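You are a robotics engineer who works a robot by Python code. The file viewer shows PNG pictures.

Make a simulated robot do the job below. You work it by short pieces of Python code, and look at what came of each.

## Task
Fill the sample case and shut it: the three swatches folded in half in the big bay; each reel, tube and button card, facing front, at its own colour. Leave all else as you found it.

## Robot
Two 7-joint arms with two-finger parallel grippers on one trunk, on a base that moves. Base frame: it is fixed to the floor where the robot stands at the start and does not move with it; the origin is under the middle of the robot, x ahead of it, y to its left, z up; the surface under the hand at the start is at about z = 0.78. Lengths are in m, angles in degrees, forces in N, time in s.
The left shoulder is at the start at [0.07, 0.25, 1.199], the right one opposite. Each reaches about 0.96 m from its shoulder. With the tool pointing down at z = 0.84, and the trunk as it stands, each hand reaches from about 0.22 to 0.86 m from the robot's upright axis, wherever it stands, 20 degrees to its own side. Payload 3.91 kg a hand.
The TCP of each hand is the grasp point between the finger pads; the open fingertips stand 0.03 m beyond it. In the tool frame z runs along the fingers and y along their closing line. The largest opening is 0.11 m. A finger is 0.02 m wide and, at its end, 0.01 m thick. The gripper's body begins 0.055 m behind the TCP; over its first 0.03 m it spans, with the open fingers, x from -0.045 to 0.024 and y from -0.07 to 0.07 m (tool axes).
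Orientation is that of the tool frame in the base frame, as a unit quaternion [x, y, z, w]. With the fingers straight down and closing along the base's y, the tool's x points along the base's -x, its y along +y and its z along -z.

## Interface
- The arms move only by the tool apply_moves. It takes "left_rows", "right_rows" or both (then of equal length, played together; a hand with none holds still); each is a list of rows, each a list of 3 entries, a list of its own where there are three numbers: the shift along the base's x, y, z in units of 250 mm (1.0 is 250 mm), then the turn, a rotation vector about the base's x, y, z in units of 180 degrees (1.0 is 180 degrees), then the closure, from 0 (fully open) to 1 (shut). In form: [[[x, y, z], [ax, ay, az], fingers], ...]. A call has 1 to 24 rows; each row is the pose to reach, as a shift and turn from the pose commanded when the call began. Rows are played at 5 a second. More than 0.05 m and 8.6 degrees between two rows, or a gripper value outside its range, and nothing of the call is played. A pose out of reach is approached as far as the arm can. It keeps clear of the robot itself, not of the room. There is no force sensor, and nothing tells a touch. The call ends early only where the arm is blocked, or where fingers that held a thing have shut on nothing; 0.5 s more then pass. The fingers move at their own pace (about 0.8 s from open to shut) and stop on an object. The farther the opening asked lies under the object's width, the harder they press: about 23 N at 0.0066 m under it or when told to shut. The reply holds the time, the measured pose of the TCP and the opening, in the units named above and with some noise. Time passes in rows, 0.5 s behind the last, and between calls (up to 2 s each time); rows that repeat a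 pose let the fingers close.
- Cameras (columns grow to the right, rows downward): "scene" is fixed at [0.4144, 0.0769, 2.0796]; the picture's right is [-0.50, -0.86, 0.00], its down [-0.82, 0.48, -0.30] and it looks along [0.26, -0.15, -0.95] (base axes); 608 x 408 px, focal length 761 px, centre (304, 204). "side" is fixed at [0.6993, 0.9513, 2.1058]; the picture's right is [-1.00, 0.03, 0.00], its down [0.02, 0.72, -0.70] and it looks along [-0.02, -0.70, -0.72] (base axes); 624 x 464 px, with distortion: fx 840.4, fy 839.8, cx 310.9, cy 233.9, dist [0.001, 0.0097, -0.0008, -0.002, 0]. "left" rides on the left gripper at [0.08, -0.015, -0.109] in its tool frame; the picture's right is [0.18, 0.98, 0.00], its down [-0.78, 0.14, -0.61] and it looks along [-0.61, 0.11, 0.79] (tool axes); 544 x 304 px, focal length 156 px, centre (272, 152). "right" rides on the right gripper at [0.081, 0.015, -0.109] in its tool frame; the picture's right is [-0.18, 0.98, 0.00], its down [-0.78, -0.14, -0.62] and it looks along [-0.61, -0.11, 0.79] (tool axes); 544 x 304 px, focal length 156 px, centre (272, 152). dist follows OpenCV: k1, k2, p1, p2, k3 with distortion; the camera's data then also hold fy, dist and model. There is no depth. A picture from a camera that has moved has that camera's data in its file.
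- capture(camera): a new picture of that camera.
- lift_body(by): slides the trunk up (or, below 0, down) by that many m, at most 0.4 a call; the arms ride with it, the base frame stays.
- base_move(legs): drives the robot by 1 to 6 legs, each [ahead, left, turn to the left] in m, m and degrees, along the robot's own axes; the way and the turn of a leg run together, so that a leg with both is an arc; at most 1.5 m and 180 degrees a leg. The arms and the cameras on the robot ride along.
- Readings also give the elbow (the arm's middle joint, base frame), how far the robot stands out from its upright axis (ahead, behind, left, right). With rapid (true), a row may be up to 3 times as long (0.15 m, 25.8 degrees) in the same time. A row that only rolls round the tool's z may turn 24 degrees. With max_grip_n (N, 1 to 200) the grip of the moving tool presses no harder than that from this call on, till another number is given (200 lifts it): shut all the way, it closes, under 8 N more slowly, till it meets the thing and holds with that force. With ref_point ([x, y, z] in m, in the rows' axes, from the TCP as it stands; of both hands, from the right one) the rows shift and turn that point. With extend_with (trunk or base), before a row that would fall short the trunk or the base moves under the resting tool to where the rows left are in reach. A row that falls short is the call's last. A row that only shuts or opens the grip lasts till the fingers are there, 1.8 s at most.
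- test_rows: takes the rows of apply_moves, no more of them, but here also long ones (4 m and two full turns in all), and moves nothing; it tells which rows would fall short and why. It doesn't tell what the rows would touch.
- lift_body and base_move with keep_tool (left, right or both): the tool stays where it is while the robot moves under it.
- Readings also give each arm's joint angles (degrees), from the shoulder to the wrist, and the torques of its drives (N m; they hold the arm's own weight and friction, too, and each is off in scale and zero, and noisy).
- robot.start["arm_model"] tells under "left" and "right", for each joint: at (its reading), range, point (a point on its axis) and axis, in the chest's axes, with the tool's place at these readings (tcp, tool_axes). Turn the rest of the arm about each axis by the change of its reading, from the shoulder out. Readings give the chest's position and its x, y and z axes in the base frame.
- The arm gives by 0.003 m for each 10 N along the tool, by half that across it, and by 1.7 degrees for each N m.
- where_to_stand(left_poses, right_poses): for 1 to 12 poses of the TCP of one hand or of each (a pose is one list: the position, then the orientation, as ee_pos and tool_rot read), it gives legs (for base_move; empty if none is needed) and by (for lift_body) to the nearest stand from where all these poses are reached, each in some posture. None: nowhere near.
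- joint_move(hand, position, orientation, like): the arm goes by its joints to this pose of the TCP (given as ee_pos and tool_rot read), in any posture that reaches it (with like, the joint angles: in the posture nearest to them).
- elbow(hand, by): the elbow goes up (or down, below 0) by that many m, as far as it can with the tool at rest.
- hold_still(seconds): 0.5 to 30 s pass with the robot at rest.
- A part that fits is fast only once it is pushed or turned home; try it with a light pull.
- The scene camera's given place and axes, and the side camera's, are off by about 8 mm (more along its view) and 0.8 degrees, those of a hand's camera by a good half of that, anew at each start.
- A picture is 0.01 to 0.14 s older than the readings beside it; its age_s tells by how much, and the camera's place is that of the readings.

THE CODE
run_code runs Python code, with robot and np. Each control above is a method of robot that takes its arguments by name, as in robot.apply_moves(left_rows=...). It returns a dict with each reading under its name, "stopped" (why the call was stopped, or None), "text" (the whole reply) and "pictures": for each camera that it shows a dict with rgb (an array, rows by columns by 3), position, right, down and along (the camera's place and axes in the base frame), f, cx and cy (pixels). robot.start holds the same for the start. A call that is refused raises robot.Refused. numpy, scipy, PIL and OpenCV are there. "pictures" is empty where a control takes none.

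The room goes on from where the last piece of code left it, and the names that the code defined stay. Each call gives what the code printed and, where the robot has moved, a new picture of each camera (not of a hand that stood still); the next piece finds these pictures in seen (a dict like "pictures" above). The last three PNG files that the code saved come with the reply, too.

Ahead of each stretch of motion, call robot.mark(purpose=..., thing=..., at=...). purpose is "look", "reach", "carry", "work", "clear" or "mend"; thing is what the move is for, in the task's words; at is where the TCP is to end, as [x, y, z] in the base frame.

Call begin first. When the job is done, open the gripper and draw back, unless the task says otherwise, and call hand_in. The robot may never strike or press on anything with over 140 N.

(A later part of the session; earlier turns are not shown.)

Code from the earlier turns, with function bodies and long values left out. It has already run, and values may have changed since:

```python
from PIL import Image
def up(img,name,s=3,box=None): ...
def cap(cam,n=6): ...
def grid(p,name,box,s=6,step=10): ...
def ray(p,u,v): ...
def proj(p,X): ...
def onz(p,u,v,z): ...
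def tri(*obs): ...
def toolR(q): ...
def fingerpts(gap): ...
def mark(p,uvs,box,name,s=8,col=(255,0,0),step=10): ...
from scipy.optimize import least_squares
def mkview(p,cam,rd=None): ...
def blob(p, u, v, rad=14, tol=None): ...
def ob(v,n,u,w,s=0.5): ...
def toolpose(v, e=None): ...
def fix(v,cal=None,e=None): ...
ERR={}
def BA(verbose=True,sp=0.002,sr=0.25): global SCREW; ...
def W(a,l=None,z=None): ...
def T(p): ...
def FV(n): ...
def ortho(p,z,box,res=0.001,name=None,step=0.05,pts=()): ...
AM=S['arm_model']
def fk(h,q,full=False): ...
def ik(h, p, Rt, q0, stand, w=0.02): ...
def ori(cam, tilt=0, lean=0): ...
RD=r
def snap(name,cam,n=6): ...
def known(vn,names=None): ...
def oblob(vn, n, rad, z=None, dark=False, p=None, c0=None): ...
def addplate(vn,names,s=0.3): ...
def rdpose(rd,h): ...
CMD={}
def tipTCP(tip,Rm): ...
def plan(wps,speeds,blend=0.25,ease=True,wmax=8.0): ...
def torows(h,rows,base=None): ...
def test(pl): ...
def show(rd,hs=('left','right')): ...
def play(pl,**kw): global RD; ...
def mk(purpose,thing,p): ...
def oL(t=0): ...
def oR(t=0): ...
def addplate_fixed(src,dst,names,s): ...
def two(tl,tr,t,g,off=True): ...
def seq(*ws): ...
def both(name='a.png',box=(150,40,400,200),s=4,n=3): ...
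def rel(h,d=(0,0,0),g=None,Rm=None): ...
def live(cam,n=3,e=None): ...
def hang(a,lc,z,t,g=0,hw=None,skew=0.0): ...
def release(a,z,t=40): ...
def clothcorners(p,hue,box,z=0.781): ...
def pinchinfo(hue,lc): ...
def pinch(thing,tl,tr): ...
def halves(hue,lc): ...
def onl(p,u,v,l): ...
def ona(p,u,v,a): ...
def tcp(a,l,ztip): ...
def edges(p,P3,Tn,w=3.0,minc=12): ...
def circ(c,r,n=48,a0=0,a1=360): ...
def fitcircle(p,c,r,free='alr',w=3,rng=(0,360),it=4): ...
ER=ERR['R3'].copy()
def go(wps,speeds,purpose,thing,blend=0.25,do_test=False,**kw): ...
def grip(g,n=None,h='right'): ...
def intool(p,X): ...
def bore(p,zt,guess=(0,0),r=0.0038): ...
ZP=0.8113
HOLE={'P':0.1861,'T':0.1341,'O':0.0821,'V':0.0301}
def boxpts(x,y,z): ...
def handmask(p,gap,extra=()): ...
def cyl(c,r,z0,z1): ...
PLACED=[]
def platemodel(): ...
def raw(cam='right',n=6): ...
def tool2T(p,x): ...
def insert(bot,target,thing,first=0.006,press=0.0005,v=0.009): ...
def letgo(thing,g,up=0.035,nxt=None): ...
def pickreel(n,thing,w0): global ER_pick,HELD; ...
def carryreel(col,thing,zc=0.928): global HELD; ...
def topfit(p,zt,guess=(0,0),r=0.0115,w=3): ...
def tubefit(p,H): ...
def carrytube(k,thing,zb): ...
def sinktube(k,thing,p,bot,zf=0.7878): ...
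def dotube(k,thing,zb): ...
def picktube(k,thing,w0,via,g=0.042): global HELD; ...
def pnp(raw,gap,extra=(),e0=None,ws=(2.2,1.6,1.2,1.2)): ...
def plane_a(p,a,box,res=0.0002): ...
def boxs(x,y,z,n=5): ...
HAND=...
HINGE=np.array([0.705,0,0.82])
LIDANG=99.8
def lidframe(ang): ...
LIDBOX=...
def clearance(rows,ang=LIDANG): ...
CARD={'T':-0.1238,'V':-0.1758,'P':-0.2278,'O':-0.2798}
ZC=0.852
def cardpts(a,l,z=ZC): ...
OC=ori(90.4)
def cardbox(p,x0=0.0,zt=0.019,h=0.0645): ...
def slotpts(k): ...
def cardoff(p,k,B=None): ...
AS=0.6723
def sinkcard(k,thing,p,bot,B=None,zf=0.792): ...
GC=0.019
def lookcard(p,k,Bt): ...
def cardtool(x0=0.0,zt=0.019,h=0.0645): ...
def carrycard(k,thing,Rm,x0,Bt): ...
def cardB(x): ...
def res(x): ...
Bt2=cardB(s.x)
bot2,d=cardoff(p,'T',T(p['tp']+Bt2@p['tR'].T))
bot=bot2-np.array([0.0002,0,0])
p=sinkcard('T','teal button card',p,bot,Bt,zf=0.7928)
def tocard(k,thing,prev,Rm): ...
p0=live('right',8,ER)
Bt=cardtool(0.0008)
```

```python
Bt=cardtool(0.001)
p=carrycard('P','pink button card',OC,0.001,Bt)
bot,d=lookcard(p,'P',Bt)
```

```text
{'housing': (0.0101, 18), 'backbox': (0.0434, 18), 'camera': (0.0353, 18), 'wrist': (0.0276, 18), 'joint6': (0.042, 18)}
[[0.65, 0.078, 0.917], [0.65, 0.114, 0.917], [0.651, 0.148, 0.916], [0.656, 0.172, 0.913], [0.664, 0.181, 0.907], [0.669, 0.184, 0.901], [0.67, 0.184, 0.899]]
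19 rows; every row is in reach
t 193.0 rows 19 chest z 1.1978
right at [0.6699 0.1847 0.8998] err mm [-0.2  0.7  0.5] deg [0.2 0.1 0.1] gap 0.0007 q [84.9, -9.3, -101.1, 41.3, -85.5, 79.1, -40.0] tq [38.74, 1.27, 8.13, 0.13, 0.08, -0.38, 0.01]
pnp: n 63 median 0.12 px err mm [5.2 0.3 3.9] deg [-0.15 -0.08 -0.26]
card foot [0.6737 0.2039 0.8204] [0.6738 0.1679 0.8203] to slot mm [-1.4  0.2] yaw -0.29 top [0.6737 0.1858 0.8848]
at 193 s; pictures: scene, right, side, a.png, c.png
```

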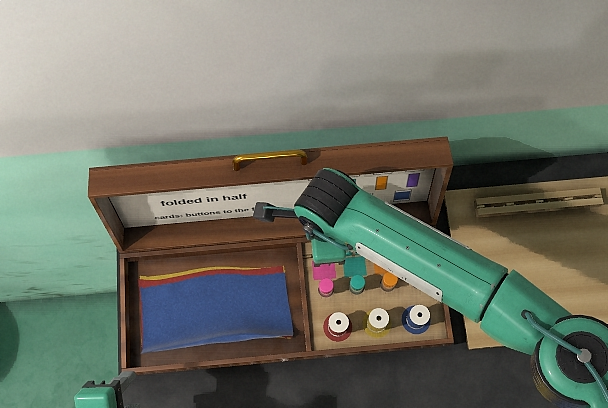

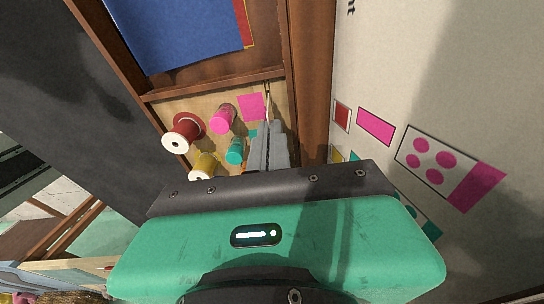

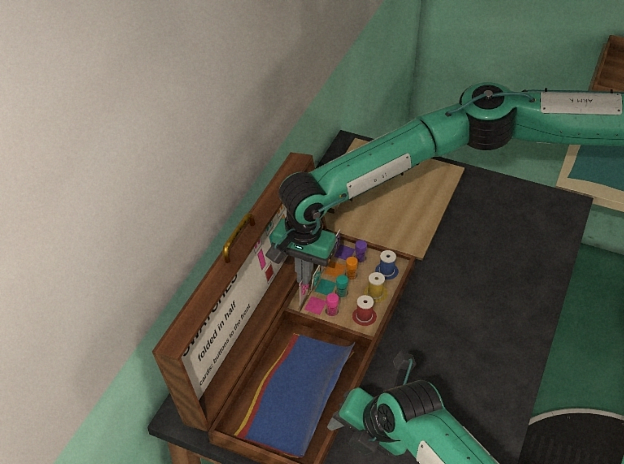

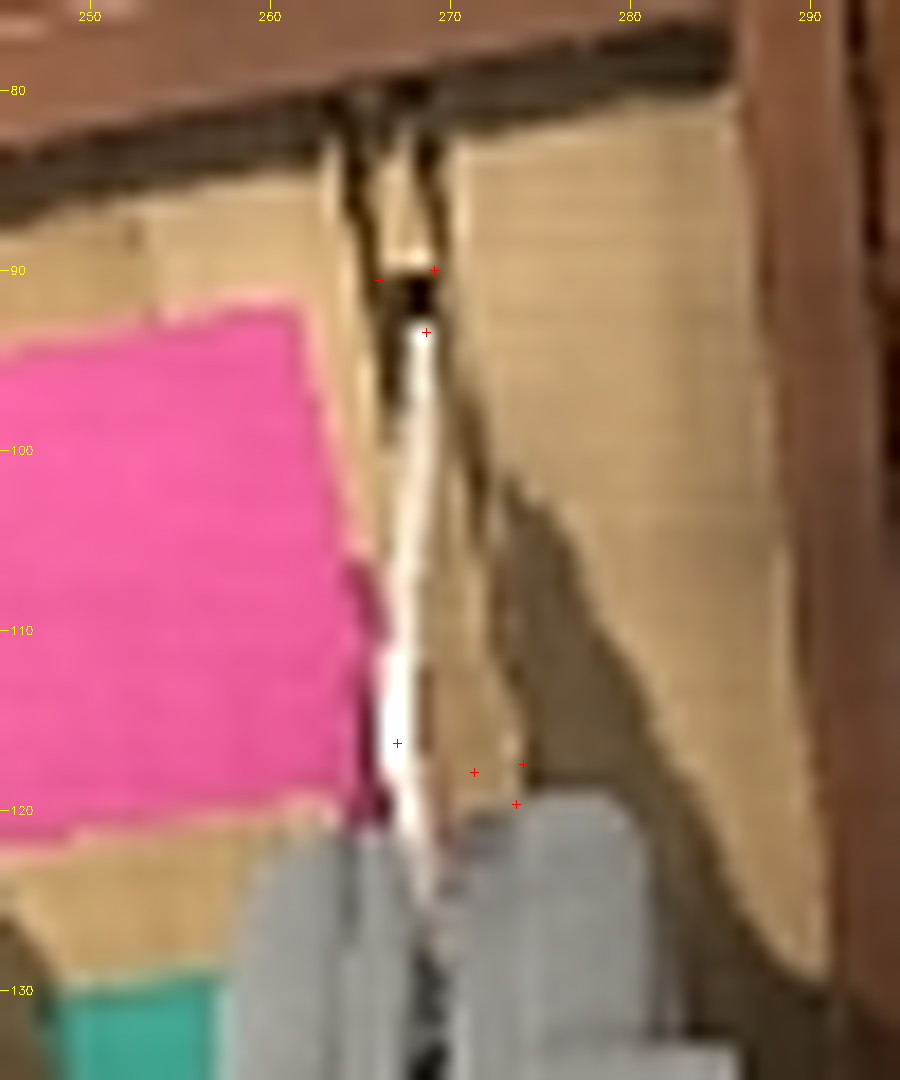

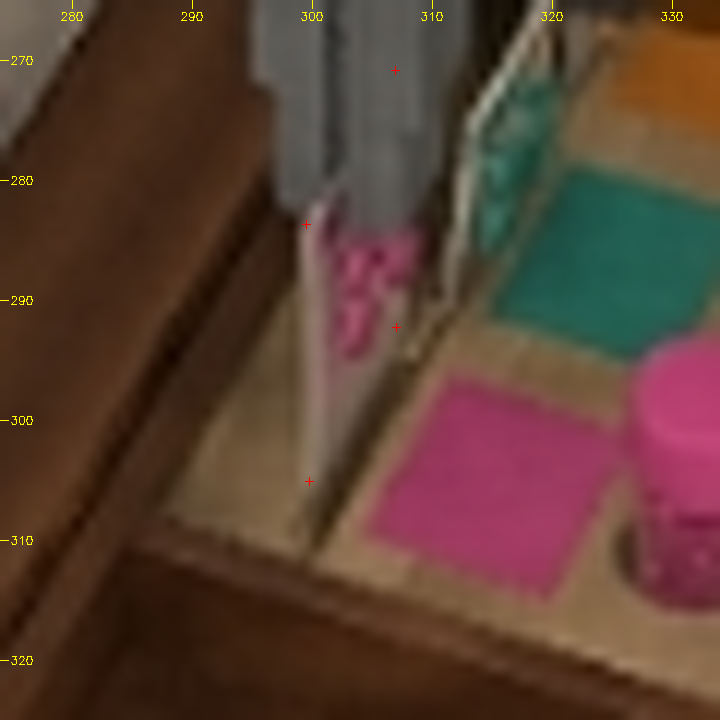

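```python
p=sinkcard('P','pink button card',p,bot+[-0.0002,0.0002,0],Bt,zf=0.7926)
```

```text
t 194.4 rows 6 chest z 1.1978
right at [0.6682 0.1857 0.8733] err mm [-0.6  1.4  1.7] deg [ 0.3 -0.   0.1] gap 0.0007 q [82.7, -10.1, -101.9, 39.6, -86.4, 77.3, -40.6] tq [35.61, 0.82, 7.06, -1.47, 0.02, -0.31, -0.11]
pnp: n 56 median 0.10 px err mm [5.3 0.1 3.8] deg [-0.1  -0.07 -0.35]
card foot [0.6723 0.2046 0.7937] [0.6724 0.1686 0.7936] to slot mm [-0.  -0.5] yaw -0.20 top [0.6722 0.1864 0.8582]
at 194 s; pictures: scene, right, side, b.png
```

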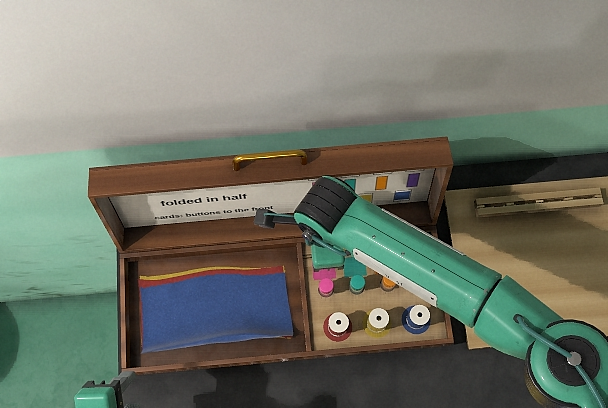

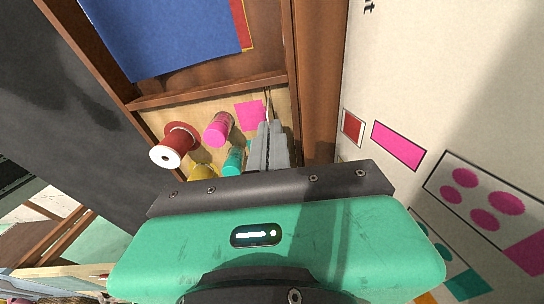

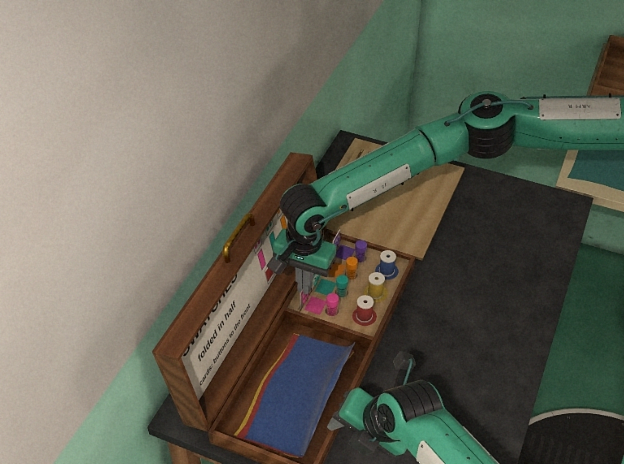

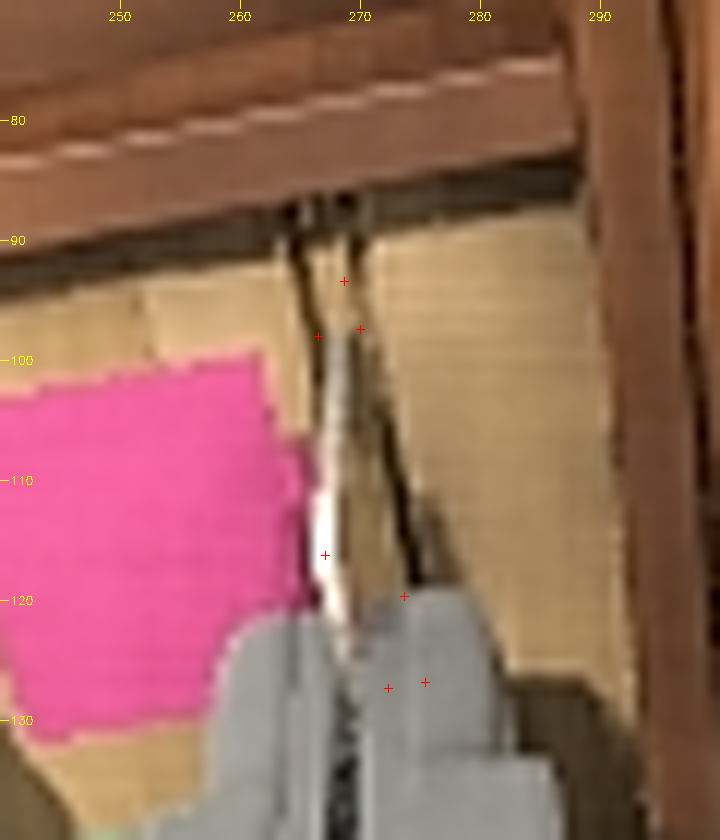

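```python
print({k:(np.round(v.min(0),3),np.round(v.max(0),3)) for k,v in HAND.items()})
sc=live('scene',12); sd=live('side',12)
grid(sc,'a.png',(220,135,320,185),12,10); grid(sd,'b.png',(205,200,275,275),13,10)
```

```text
{'housing': (array([-0.024, -0.058, -0.115]), array([ 0.024,  0.058, -0.055])), 'backbox': (array([-0.046, -0.025, -0.12 ]), array([-0.02 ,  0.025, -0.07 ])), 'camera': (array([ 0.066, -0.002, -0.14 ]), array([ 0.109,  0.034, -0.1  ])), 'wrist': (array([-0.04, -0.04, -0.16]), array([ 0.04,  0.04, -0.11])), 'joint6': (array([-0.061, -0.062, -0.205]), array([ 0.062,  0.062, -0.155]))}
at 194 s; pictures: a.png, b.png
```

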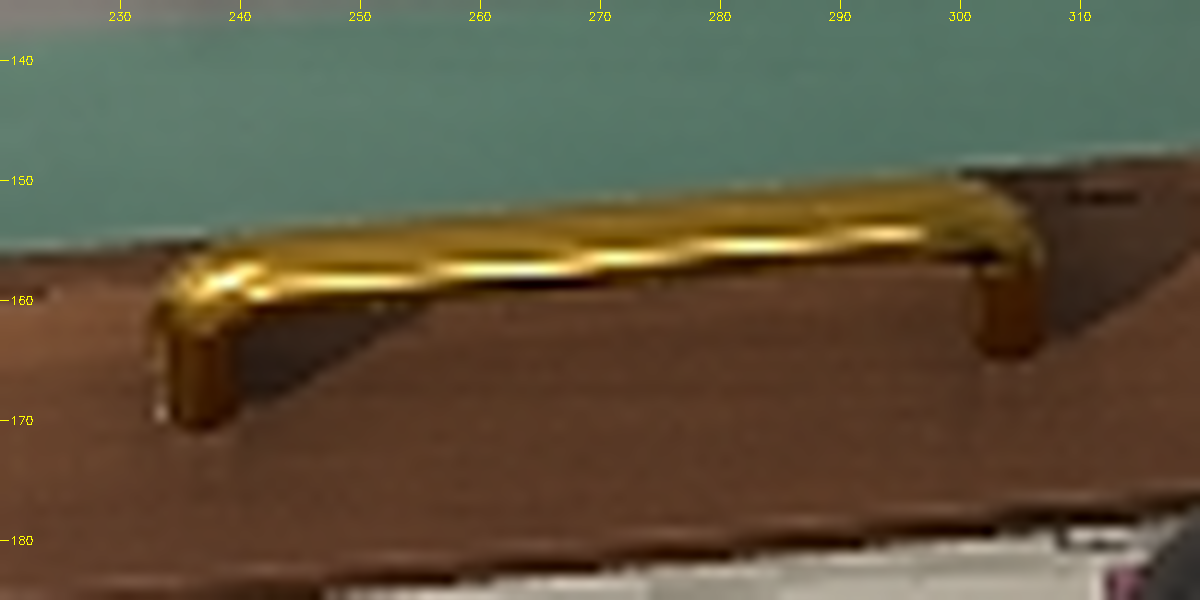

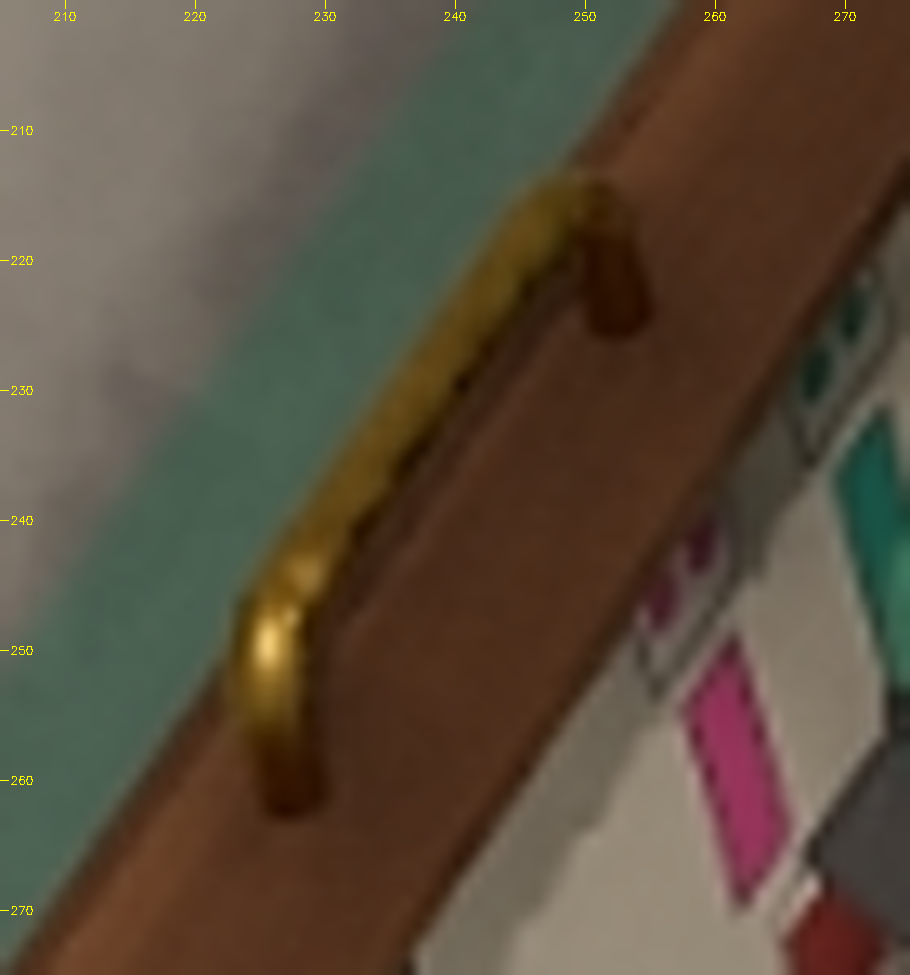

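```python
LF=lidframe(LIDANG)
for o in [((237.0,168.3),(227.4,260.3)),((304.2,162.2),(252.4,223.8))]:
    X,e=tri((sc,*o[0]),(sd,*o[1])); print(T(X),e,LF@(T(X)-HINGE))
def bar_res(x):
    A=W([[x[0],0.22,x[1]],[x[0],0.30,x[1]]]); r=[]
    for cam,pts in [(sc,[(250,157.0),(270,155.2),(290,153.4)]),(sd,[(230,241.8),(237,231.8),(244,222.0)])]:
        uv=proj(cam,A); d=uv[1]-uv[0]; d/=np.linalg.norm(d); n=np.array([-d[1],d[0]])
        r+=[(np.array(q)-uv[0])@n for q in pts]
    return np.array(r)
s=least_squares(bar_res,[0.765,1.04]); print(s.x,s.fun); BAR=np.array([s.x[0],0.258,s.x[1]]); print(LF@(BAR-HINGE))
lidc=np.array([[r,l,h] for r in (0,0.1985) for l in (-0.011,0.527) for h in (0,0.048)])
Lw=W(lidc@LF+HINGE)
mark(sc,proj(sc,Lw),(70,120,480,400),'a.png',3,step=20); mark(sd,proj(sd,Lw),(130,130,430,464),'b.png',3,step=20)
print(HINGE)
```

```text
[0.7641 0.3071 1.0159] [0.0008, 0.0008] [0.2031 0.3071 0.0249]
[0.7645 0.2072 1.0147] [0.0006, 0.0006] [0.202  0.2072 0.0255]
[0.7716 1.0349] [-0.0282 -0.      0.0281  0.1173  0.0369 -0.1572]
[0.2231 0.258  0.0291]
[0.705 0.    0.82 ]
at 194 s; pictures: a.png, b.png
```

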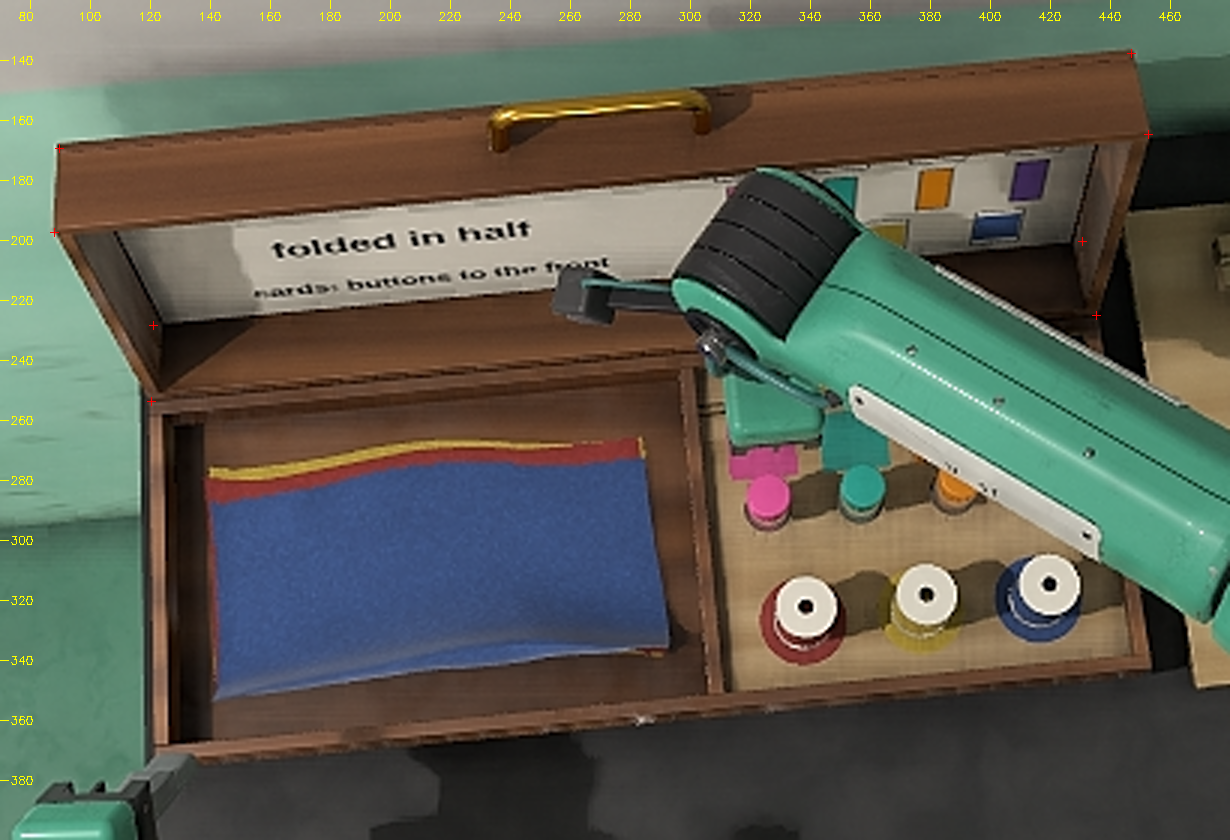

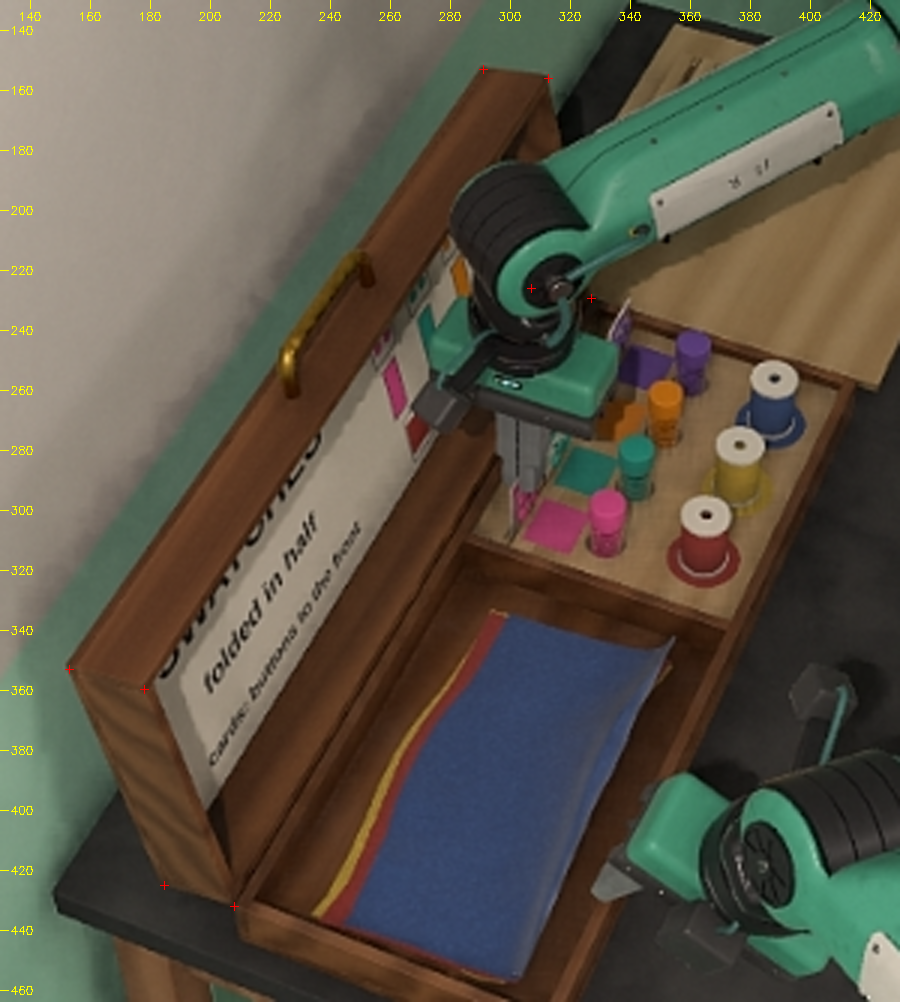

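```python
for o in [((236.0,158.3),(225.3,248.6)),((303.6,152.2),(249.0,214.8))]:
    X,e=tri((sc,*o[0]),(sd,*o[1])); print(T(X),e,LF@(T(X)-HINGE))
for h in (0.024,0.0252):
    s=least_squares(lambda r:bar_res((np.array([r[0],0,h])@LF+HINGE)[[0,2]]),[0.23]); print(h,s.x,np.round(s.fun,2),np.array([s.x[0],0,h])@LF+HINGE)
pl_=live('left',8,ERR['L2']); pr_=live('right',8,p['e'])
grid(pl_,'a.png',(150,0,480,200),4,20); grid(pr_,'b.png',(50,0,300,130),5,20); grid(sd,'c.png',(220,310,390,464),6,10)
```

```text
[0.7677 0.3056 1.0437] [0.0002, 0.0002] [0.2311 0.3056 0.0237]
[0.771  0.2072 1.0358] [0.0002, 0.0002] [0.2239 0.2072 0.0283]
0.024 [0.2307] [ 0.17  0.2   0.23 -0.11 -0.18 -0.38] [0.7679 0.     1.0432]
0.0252 [0.2289] [ 0.13  0.15  0.18 -0.05 -0.13 -0.32] [0.7688 0.     1.0412]
at 194 s; pictures: a.png, b.png, c.png
```

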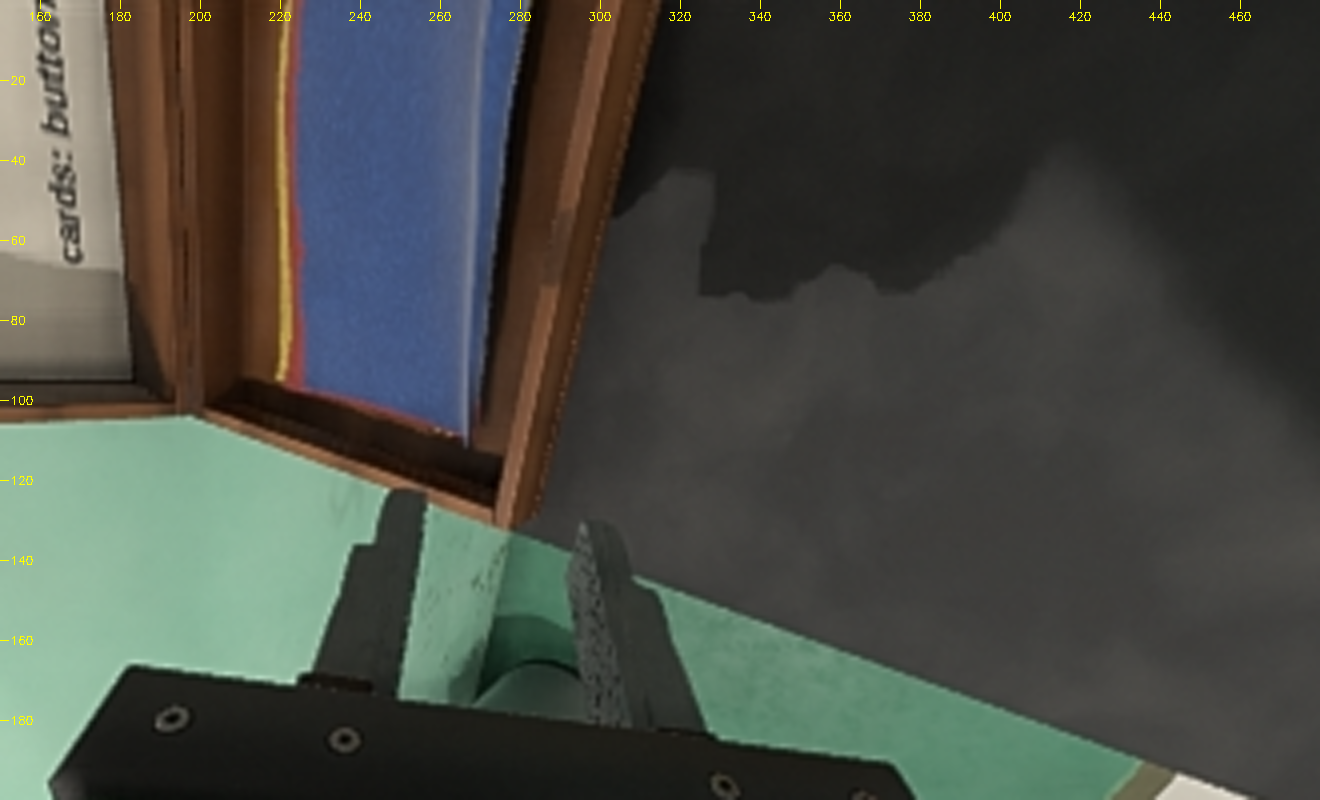

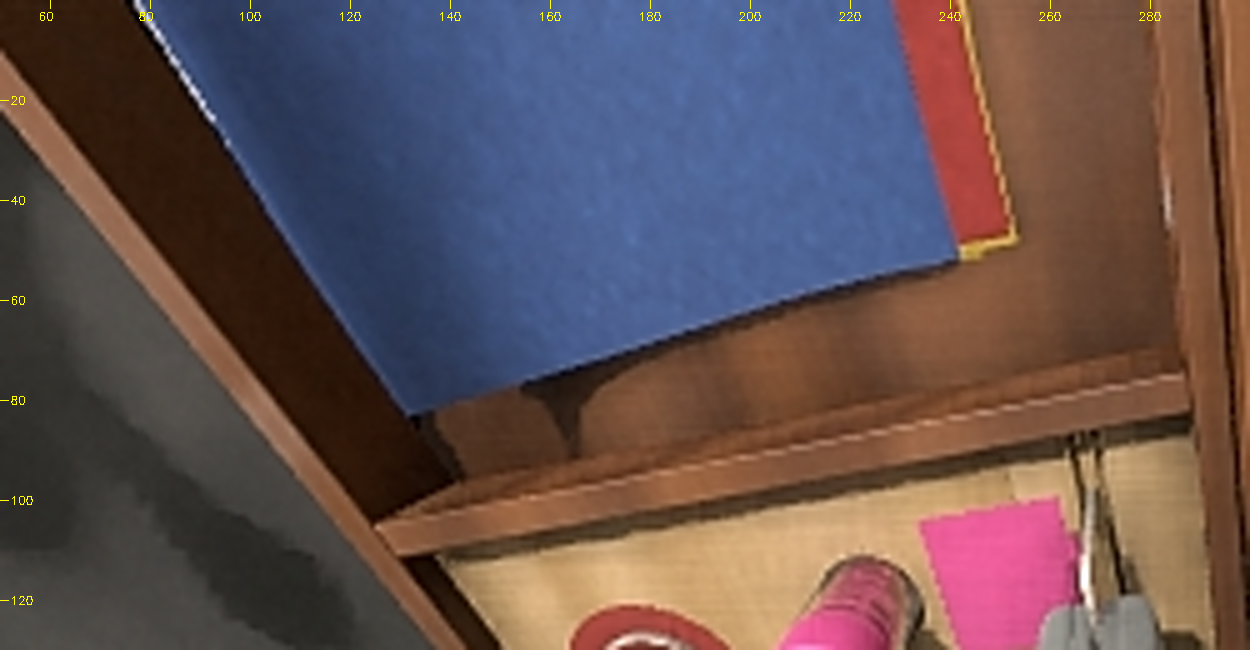

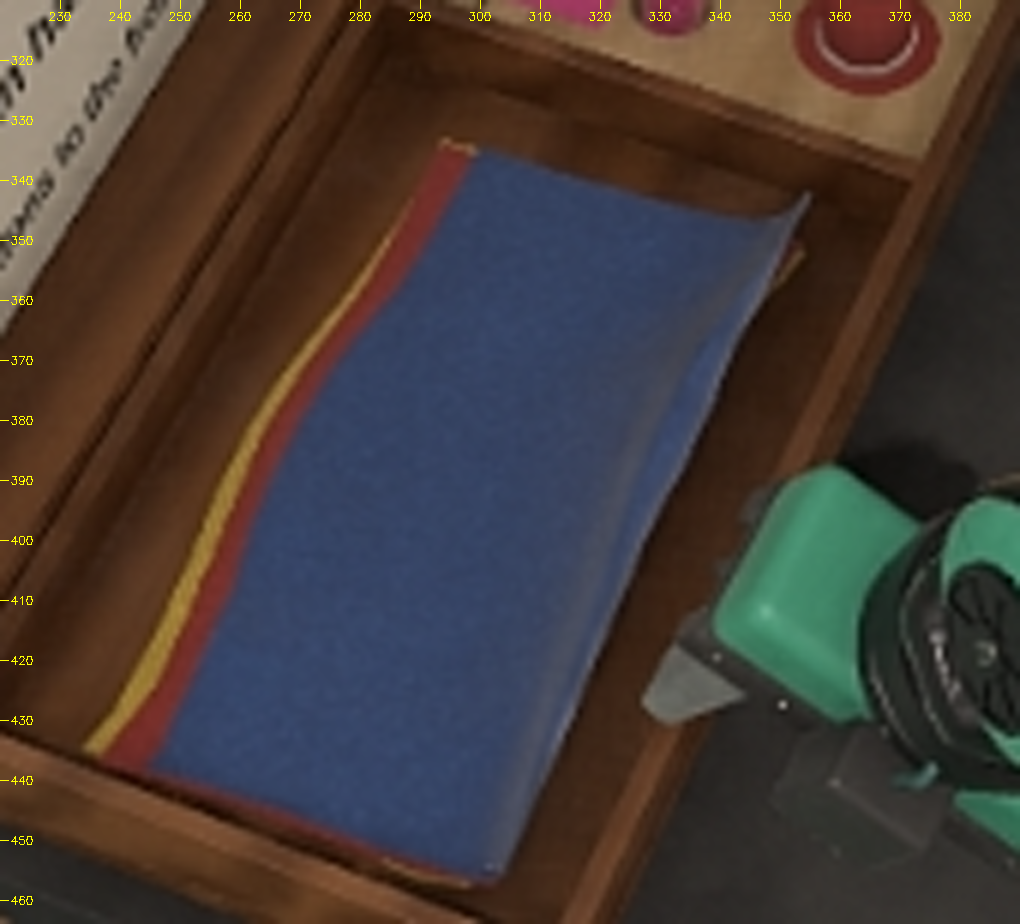

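```python
RB,HB,LB=0.2298,0.0246,0.257
def barat(ang,r=None,h=None): return np.array([RB if r is None else r,LB,HB if h is None else h])@lidframe(ang)+HINGE
DEP=0.012
def hpose(ang,t0=20,t1=55,lean=-5,g=0,back=0.0):
    t=t0+(t1-t0)*(LIDANG-ang)/LIDANG; Rm=ori(-90,t,lean)
    return (barat(ang)-(0.03-DEP+back)*Rm[:,2],Rm,g)
def fingerpts(g):
    return np.array([[x,s*(g/2+y),z] for s in(-1,1) for x in(-0.01,0.01) for y,z in[(0,0.03),(0.01,0.03),(0.012,0.01),(0.02,0.0),(0.025,-0.03),(0.03,-0.055)]])
def liddist(row,ang):
    pp,Rm,g=row; X=((pp+fingerpts(max(g,0.01))@Rm.T)-HINGE)@lidframe(ang).T
    return min(np.linalg.norm(np.maximum(np.maximum(np.array(b)[:,0]-X,X-np.array(b)[:,1]),0),axis=1).min() for b in LIDBOX)
q=np.array(RD['left_joint angles']); print(q,AM['left']['range'])
for lean in (0,-5,-10):
    q=np.array(RD['left_joint angles'],float)
    for ang in (99.8,75,50,25,0):
        r=hpose(ang,lean=lean); q,e,el=ik('left',r[0],r[1],q,(-0.04,0.08,0,1.198))
        print(lean,ang,np.round(r[0],3),np.round(q),round(e,2),np.round(el,2),'finger',round(liddist(r,ang),4),round(liddist((r[0],r[1],0.028),ang),4),min(v[0] for v in clearance([r],ang).values()))
print(RD['text'])
```

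```text
[  43.9   88.9  -58.4  125.4 -111.7   49.1  -49.6] [[-66.0, 170.0], [-23.0, 147.0], [-147.0, 147.0], [2.0, 144.0], [-164.0, 164.0], [-115.0, 115.0], [-172.0, 172.0]]
0 99.8 [0.762 0.257 1.059] [  79.   21.  -62.   63. -122.   90.  -55.] 0.01 [0.4  0.46 1.14] finger 0.0119 0.0075 0.0866
0 75 [0.661 0.257 1.064] [  74.   34.  -62.   95. -126.   92.  -38.] 0.0 [0.36 0.54 1.11] finger 0.0146 0.0125 0.0962
0 50 [0.565 0.257 1.026] [  67.   43.  -66.  118. -136.   90.  -24.] 0.0 [0.31 0.59 1.09] finger 0.0171 0.0168 0.1017
0 25 [0.494 0.257 0.952] [  57.   48.  -75.  131. -158.   86.  -12.] 0.0 [0.27 0.61 1.05] finger 0.0136 0.0107 0.0937
0 0 [0.46  0.257 0.855] [ 100.   23. -145.  128. -162.   79.   47.] 22.91 [0.39 0.48 1.25] finger 0.0114 0.0062 0.084
-5 99.8 [0.762 0.259 1.059] [  79.   22.  -61.   64. -118.   88.  -56.] 0.01 [0.4  0.47 1.14] finger 0.0112 0.0067 0.0843
-5 75 [0.661 0.259 1.064] [  73.   35.  -61.   95. -122.   88.  -40.] 0.0 [0.35 0.55 1.11] finger 0.0138 0.0117 0.0938
-5 50 [0.565 0.259 1.026] [  66.   45.  -65.  118. -133.   84.  -26.] 0.0 [0.3  0.6  1.09] finger 0.0163 0.0159 0.0994
-5 25 [0.494 0.259 0.952] [  56.   51.  -73.  131. -156.   79.  -14.] 0.0 [0.25 0.63 1.05] finger 0.0128 0.0099 0.0914
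-5 0 [0.461 0.259 0.855] [ 102.   25. -145.  128. -162.   74.   44.] 33.78 [0.39 0.49 1.26] finger 0.0107 0.0055 0.0816
-10 99.8 [0.762 0.26  1.059] [  78.   24.  -60.   64. -114.   85.  -58.] 0.01 [0.39 0.48 1.13] finger 0.0106 0.0061 0.0814
-10 75 [0.661 0.26  1.064] [  72.   37.  -61.   95. -118.   83.  -42.] 0.0 [0.34 0.56 1.11] finger 0.0131 0.0109 0.0909
-10 50 [0.565 0.26  1.026] [  65.   48.  -64.  119. -130.   78.  -28.] 0.0 [0.29 0.61 1.09] finger 0.0156 0.0152 0.0965
-10 25 [0.494 0.26  0.952] [  55.   54.  -72.  131. -154.   72.  -16.] 0.0 [0.24 0.64 1.06] finger 0.0121 0.0092 0.0885
-10 0 [0.461 0.26  0.855] [ -11.  -21.   10.  128. -162.   65. -121.] 20.14 [-0.02  0.19  0.83] finger 0.0101 0.0049 0.0787
time: 194.4
left_ee_pos: [0.62, 0.2602, 0.9466]
left_tool_rot: [-0.5, 0.823, -0.262, 0.068]
left_finger_gap: 0.0403
left_joint angles: [43.9, 88.9, -58.4, 125.4, -111.7, 49.1, -49.6]
left_joint torques: [11.42, 7.03, 11.74, 2.48, -0.35, -0.54, 0.01]
left_elbow: [0.3571, 0.6391, 1.188]
right_ee_pos: [0.6845, -0.1117, 0.8733]
right_tool_rot: [0.84, 0.542, 0.002, -0.001]
right_finger_gap: 0.0007
right_joint angles: [82.7, -10.1, -101.9, 39.6, -86.4, 77.3, -40.6]
right_joint torques: [35.61, 0.82, 7.06, -1.47, 0.02, -0.31, -0.11]
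right_elbow: [0.3441, -0.2481, 1.144]
right joints allow a turn about the tool's z of: [210.0, -130.0]
trunk travel left (down, up): [-0.634, 0.306]
robot x, y, heading: [-0.0033, 0.0869, -24.9]
stands out: [0.77, 0.29, 0.72, 0.32]
chest position: [0.0027, 0.0904, 1.1978]
chest axes: [[0.9067, -0.4217, -0.0035], [0.4217, 0.9067, -0.0023], [0.0042, 0.0006, 1.0]]
at 194 s; pictures: none, as the robot has not moved
```

```python
for t0,t1,lean in [(20,40,-10),(20,35,-10),(25,40,-15),(15,35,-10),(20,45,-20)]:
    q=np.array(RD['left_joint angles'],float); print(t0,t1,lean)
    for ang in (99.8,75,50,35,20,10,0):
        r=hpose(ang,t0,t1,lean); q,e,el=ik('left',r[0],r[1],q,(-0.04,0.08,0,1.198))
        if ang in(99.8,50,20,0): print('  ',ang,np.round(r[0],3),np.round(q),round(e,2),np.round(el,2),'finger',round(liddist(r,ang),4),round(liddist((r[0],r[1],0.024),ang),4),min(v[0] for v in clearance([r],ang).values()))
```

```text
20 40 -10
   99.8 [0.762 0.26  1.059] [  78.   24.  -60.   64. -114.   85.  -58.] 0.01 [0.39 0.48 1.13] finger 0.0106 0.0071 0.0814
   50 [0.567 0.26  1.027] [  67.   46.  -63.  115. -122.   83.  -31.] 0.0 [0.3  0.6  1.09] finger 0.0138 0.0126 0.0931
   20 [0.487 0.26  0.936] [  56.   53.  -71.  129. -142.   74.  -19.] 0.0 [0.24 0.64 1.06] finger 0.0102 0.0063 0.0793
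   0 [0.464 0.26  0.858] [  47.   53.  -78.  128. -160.   67.  -13.] 0.0 [0.22 0.64 1.03] finger 0.0096 0.0042 0.069
20 35 -10
   99.8 [0.762 0.26  1.059] [  78.   24.  -60.   64. -114.   85.  -58.] 0.01 [0.39 0.48 1.13] finger 0.0106 0.0071 0.0814
   50 [0.568 0.26  1.028] [  67.   45.  -62.  113. -120.   84.  -31.] 0.0 [0.3  0.6  1.09] finger 0.0133 0.0118 0.0919
   20 [0.488 0.26  0.937] [  57.   52.  -70.  127. -136.   76.  -21.] 0.0 [0.25 0.63 1.06] finger 0.0099 0.0056 0.0768
   0 [0.465 0.26  0.859] [  49.   53.  -76.  127. -152.   68.  -15.] 0.0 [0.22 0.64 1.03] finger 0.0097 0.004 0.0657
25 40 -15
   99.8 [0.761 0.262 1.058] [  76.   27.  -60.   69. -112.   78.  -59.] 0.01 [0.38 0.5  1.12] finger 0.0096 0.0056 0.0748
   50 [0.567 0.262 1.027] [  65.   48.  -62.  116. -121.   76.  -33.] 0.0 [0.28 0.62 1.09] finger 0.0138 0.0129 0.0909
   20 [0.487 0.262 0.936] [  54.   55.  -70.  129. -141.   67.  -21.] 0.0 [0.23 0.65 1.06] finger 0.0097 0.0059 0.0766
   0 [0.464 0.262 0.858] [  46.   56.  -76.  127. -158.   59.  -15.] 0.0 [0.2  0.65 1.04] finger 0.0092 0.0038 0.0656
15 35 -10
   99.8 [0.764 0.26  1.059] [  80.   21.  -60.   58. -112.   89.  -60.] 0.01 [0.4  0.46 1.14] finger 0.0112 0.0083 0.0845
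   50 [0.569 0.26  1.028] [  68.   44.  -62.  112. -117.   86.  -32.] 0.0 [0.31 0.6  1.09] finger 0.0128 0.011 0.0906
   20 [0.488 0.26  0.937] [  57.   52.  -70.  127. -135.   76.  -21.] 0.0 [0.25 0.63 1.06] finger 0.0098 0.0054 0.0762
   0 [0.465 0.26  0.859] [  49.   53.  -76.  127. -152.   68.  -15.] 0.0 [0.22 0.64 1.03] finger 0.0097 0.004 0.0657
20 45 -20
   99.8 [0.763 0.263 1.058] [  77.   26.  -59.   63. -105.   80.  -63.] 0.01 [0.38 0.49 1.13] finger 0.0096 0.0061 0.074
   50 [0.567 0.263 1.026] [  64.   51.  -62.  115. -117.   70.  -36.] 0.0 [0.27 0.63 1.09] finger 0.0133 0.0123 0.087
   20 [0.487 0.263 0.935] [  52.   58.  -70.  129. -142.   58.  -23.] 0.0 [0.21 0.66 1.07] finger 0.0096 0.0061 0.0745
   0 [0.463 0.263 0.857] [  34.   57.  -65.  127. -162.   52.  -21.] 0.03 [0.16 0.65 1.01] finger 0.0088 0.0039 0.065
at 194 s; pictures: none, as the robot has not moved
```

```python
DEP=0.014; T0,T1,LN=15,33,-8
OFFL=np.array([-0.002,0.001,-0.001])
def hp(ang,g=0,back=0.0):
    r=hpose(ang,T0,T1,LN,g,back); return (r[0]-OFFL,r[1],g)
c=CMD['right'][0]; cl_=CMD['left']; pre=hp(LIDANG,0.032,0.026)
saveg=CMD['right'][2]; CMD['right'][2]=GC
wR=[(c+[0,0,0.028],OC,GC),(np.array([0.60,0.11,0.93]),OC,GC),(np.array([0.49,-0.06,0.95]),OC,0.03),(np.array([0.45,-0.13,0.955]),OC,0.04),(np.array([0.45,-0.13,0.955]),OC,0.04)]
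wL=[(cl_[0]+[0.005,-0.003,0.015],cl_[1],0.04),(np.array([0.53,0.44,1.03]),oL(27),0.04),(np.array([0.67,0.32,1.10]),oL(20),0.035),(pre[0]+[-0.012,0.004,0.022],pre[1],0.032),pre]
plH=plan({'right':wR,'left':wL},[0.016,0.035,0.042,0.034,0.014]); CMD['right'][2]=saveg
print(len(plH['left']),clearance(plH['right']),clearance(plH['left']),min(liddist(r,LIDANG) for r in plH['left']))
allp=np.vstack(list(HAND.values()))
from scipy.spatial.distance import cdist
print([round(cdist(a[0]+allp@a[1].T,b[0]+allp@b[1].T).min(),3) for a,b in zip(plH['left'],plH['right'])])
for a,b in zip(plH['left'],plH['right']): print(np.round(a[0],3),np.round(b[0],3))
test(plH)
```

```text
17 {'housing': (0.0144, 1), 'backbox': (0.0444, 1), 'camera': (0.0358, 0), 'wrist': (0.0291, 0), 'joint6': (0.0244, 0)} {'housing': (0.1099, 16), 'backbox': (0.1223, 16), 'camera': (0.167, 16), 'wrist': (0.164, 16), 'joint6': (0.2067, 16)} 0.029787132841851624
[np.float64(0.267), np.float64(0.264), np.float64(0.254), np.float64(0.237), np.float64(0.217), np.float64(0.192), np.float64(0.175), np.float64(0.173), np.float64(0.18), np.float64(0.194), np.float64(0.216), np.float64(0.242), np.float64(0.268), np.float64(0.291), np.float64(0.299), np.float64(0.299), np.float64(0.299)]
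[0.456 0.495 0.947] [0.669 0.184 0.875]
[0.458 0.493 0.953] [0.668 0.184 0.885]
[0.466 0.488 0.965] [0.662 0.177 0.899]
[0.483 0.475 0.984] [0.646 0.16  0.909]
[0.505 0.459 1.004] [0.625 0.137 0.919]
[0.527 0.441 1.024] [0.604 0.112 0.927]
[0.553 0.42  1.041] [0.582 0.082 0.933]
[0.581 0.396 1.056] [0.56  0.048 0.937]
[0.609 0.372 1.07 ] [0.538 0.014 0.941]
[0.638 0.348 1.084] [ 0.516 -0.02   0.945]
[0.666 0.325 1.095] [ 0.495 -0.053  0.949]
[0.693 0.304 1.101] [ 0.478 -0.08   0.951]
[0.72  0.285 1.103] [ 0.464 -0.105  0.953]
[0.742 0.271 1.102] [ 0.454 -0.123  0.954]
[0.753 0.264 1.094] [ 0.45  -0.129  0.955]
[0.758 0.262 1.086] [ 0.45  -0.13   0.955]
[0.76  0.262 1.083] [ 0.45  -0.13   0.955]
17 rows; every row is in reach
at 194 s; pictures: scene, side
```

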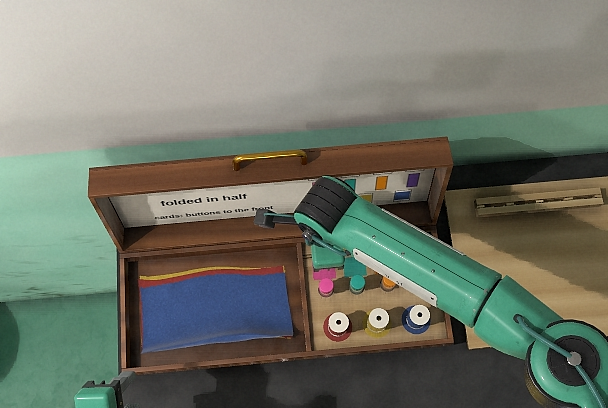

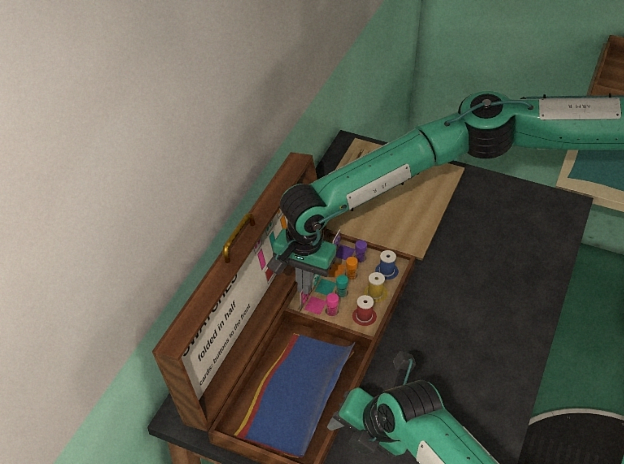

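```python
letgo('pink button card',GC)
PLACED.append(boxpts((AS-0.008,AS+0.004),(HOLE['P']-0.02,HOLE['P']+0.02),(ZP,0.858)))
plH=plan({'right':wR,'left':wL},[0.016,0.035,0.042,0.034,0.014])
mk('reach','lid handle of the sample case',hp(LIDANG)[0]); play(plH)
pl_=live('left',8,ERR['L2']); sc=live('scene',10); sd=live('side',10)
B0=barat(LIDANG); barpts=[[B0[0],l,B0[2]] for l in(0.207,0.232,0.257,0.282,0.307)]+[np.array([0.2,l,HB])@LF+HINGE for l in(0.207,0.307)]+[np.array([0.1985,l,h])@LF+HINGE for l in(0.2,0.25,0.3) for h in(0,0.048)]
mark(pl_,proj(pl_,W(np.array(barpts))),(210,20,340,170),'a.png',7)
grid(sc,'b.png',(290,220,460,360),7,10); grid(sd,'c.png',(280,215,430,345),8,10)
print('tip',tool2T(pl_,[0,0,0.03]),'bar in tool',intool(pl_,B0))
```

```text
t 195.0 rows 1 chest z 1.1977
right at [0.6686 0.185  0.8716] err mm [-0.3  0.7  0. ] deg [0.1 0.1 0.1] gap 0.0185 q [82.6, -10.1, -102.0, 39.4, -86.4, 77.3, -40.7] tq [38.61, 0.92, 7.7, 0.15, 0.11, -0.29, 0.05]
t 199.5 rows 17 chest z 1.1999
right at [ 0.4496 -0.1287  0.956 ] err mm [-0.4  1.3  1. ] deg [0.2 0.3 0.2] gap 0.0396 q [96.7, 49.4, -106.5, 119.9, -91.8, 77.8, -20.7] tq [25.8, -0.1, 12.11, 0.02, 0.1, -0.23, 0.04]
left at [0.7587 0.2629 1.0844] err mm [-0.9  1.   1. ] deg [ 0. -0. -0.] gap 0.0314 q [82.9, 24.0, -63.3, 62.9, -109.3, 90.6, -56.6] tq [36.52, -1.81, 10.27, 3.55, 0.05, -0.26, -0.04]
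tip [0.7644 0.2583 1.0535] bar in tool [-0.0003 -0.0009  0.0419]
at 200 s; pictures: scene, right, left, side, a.png, b.png, c.png
```

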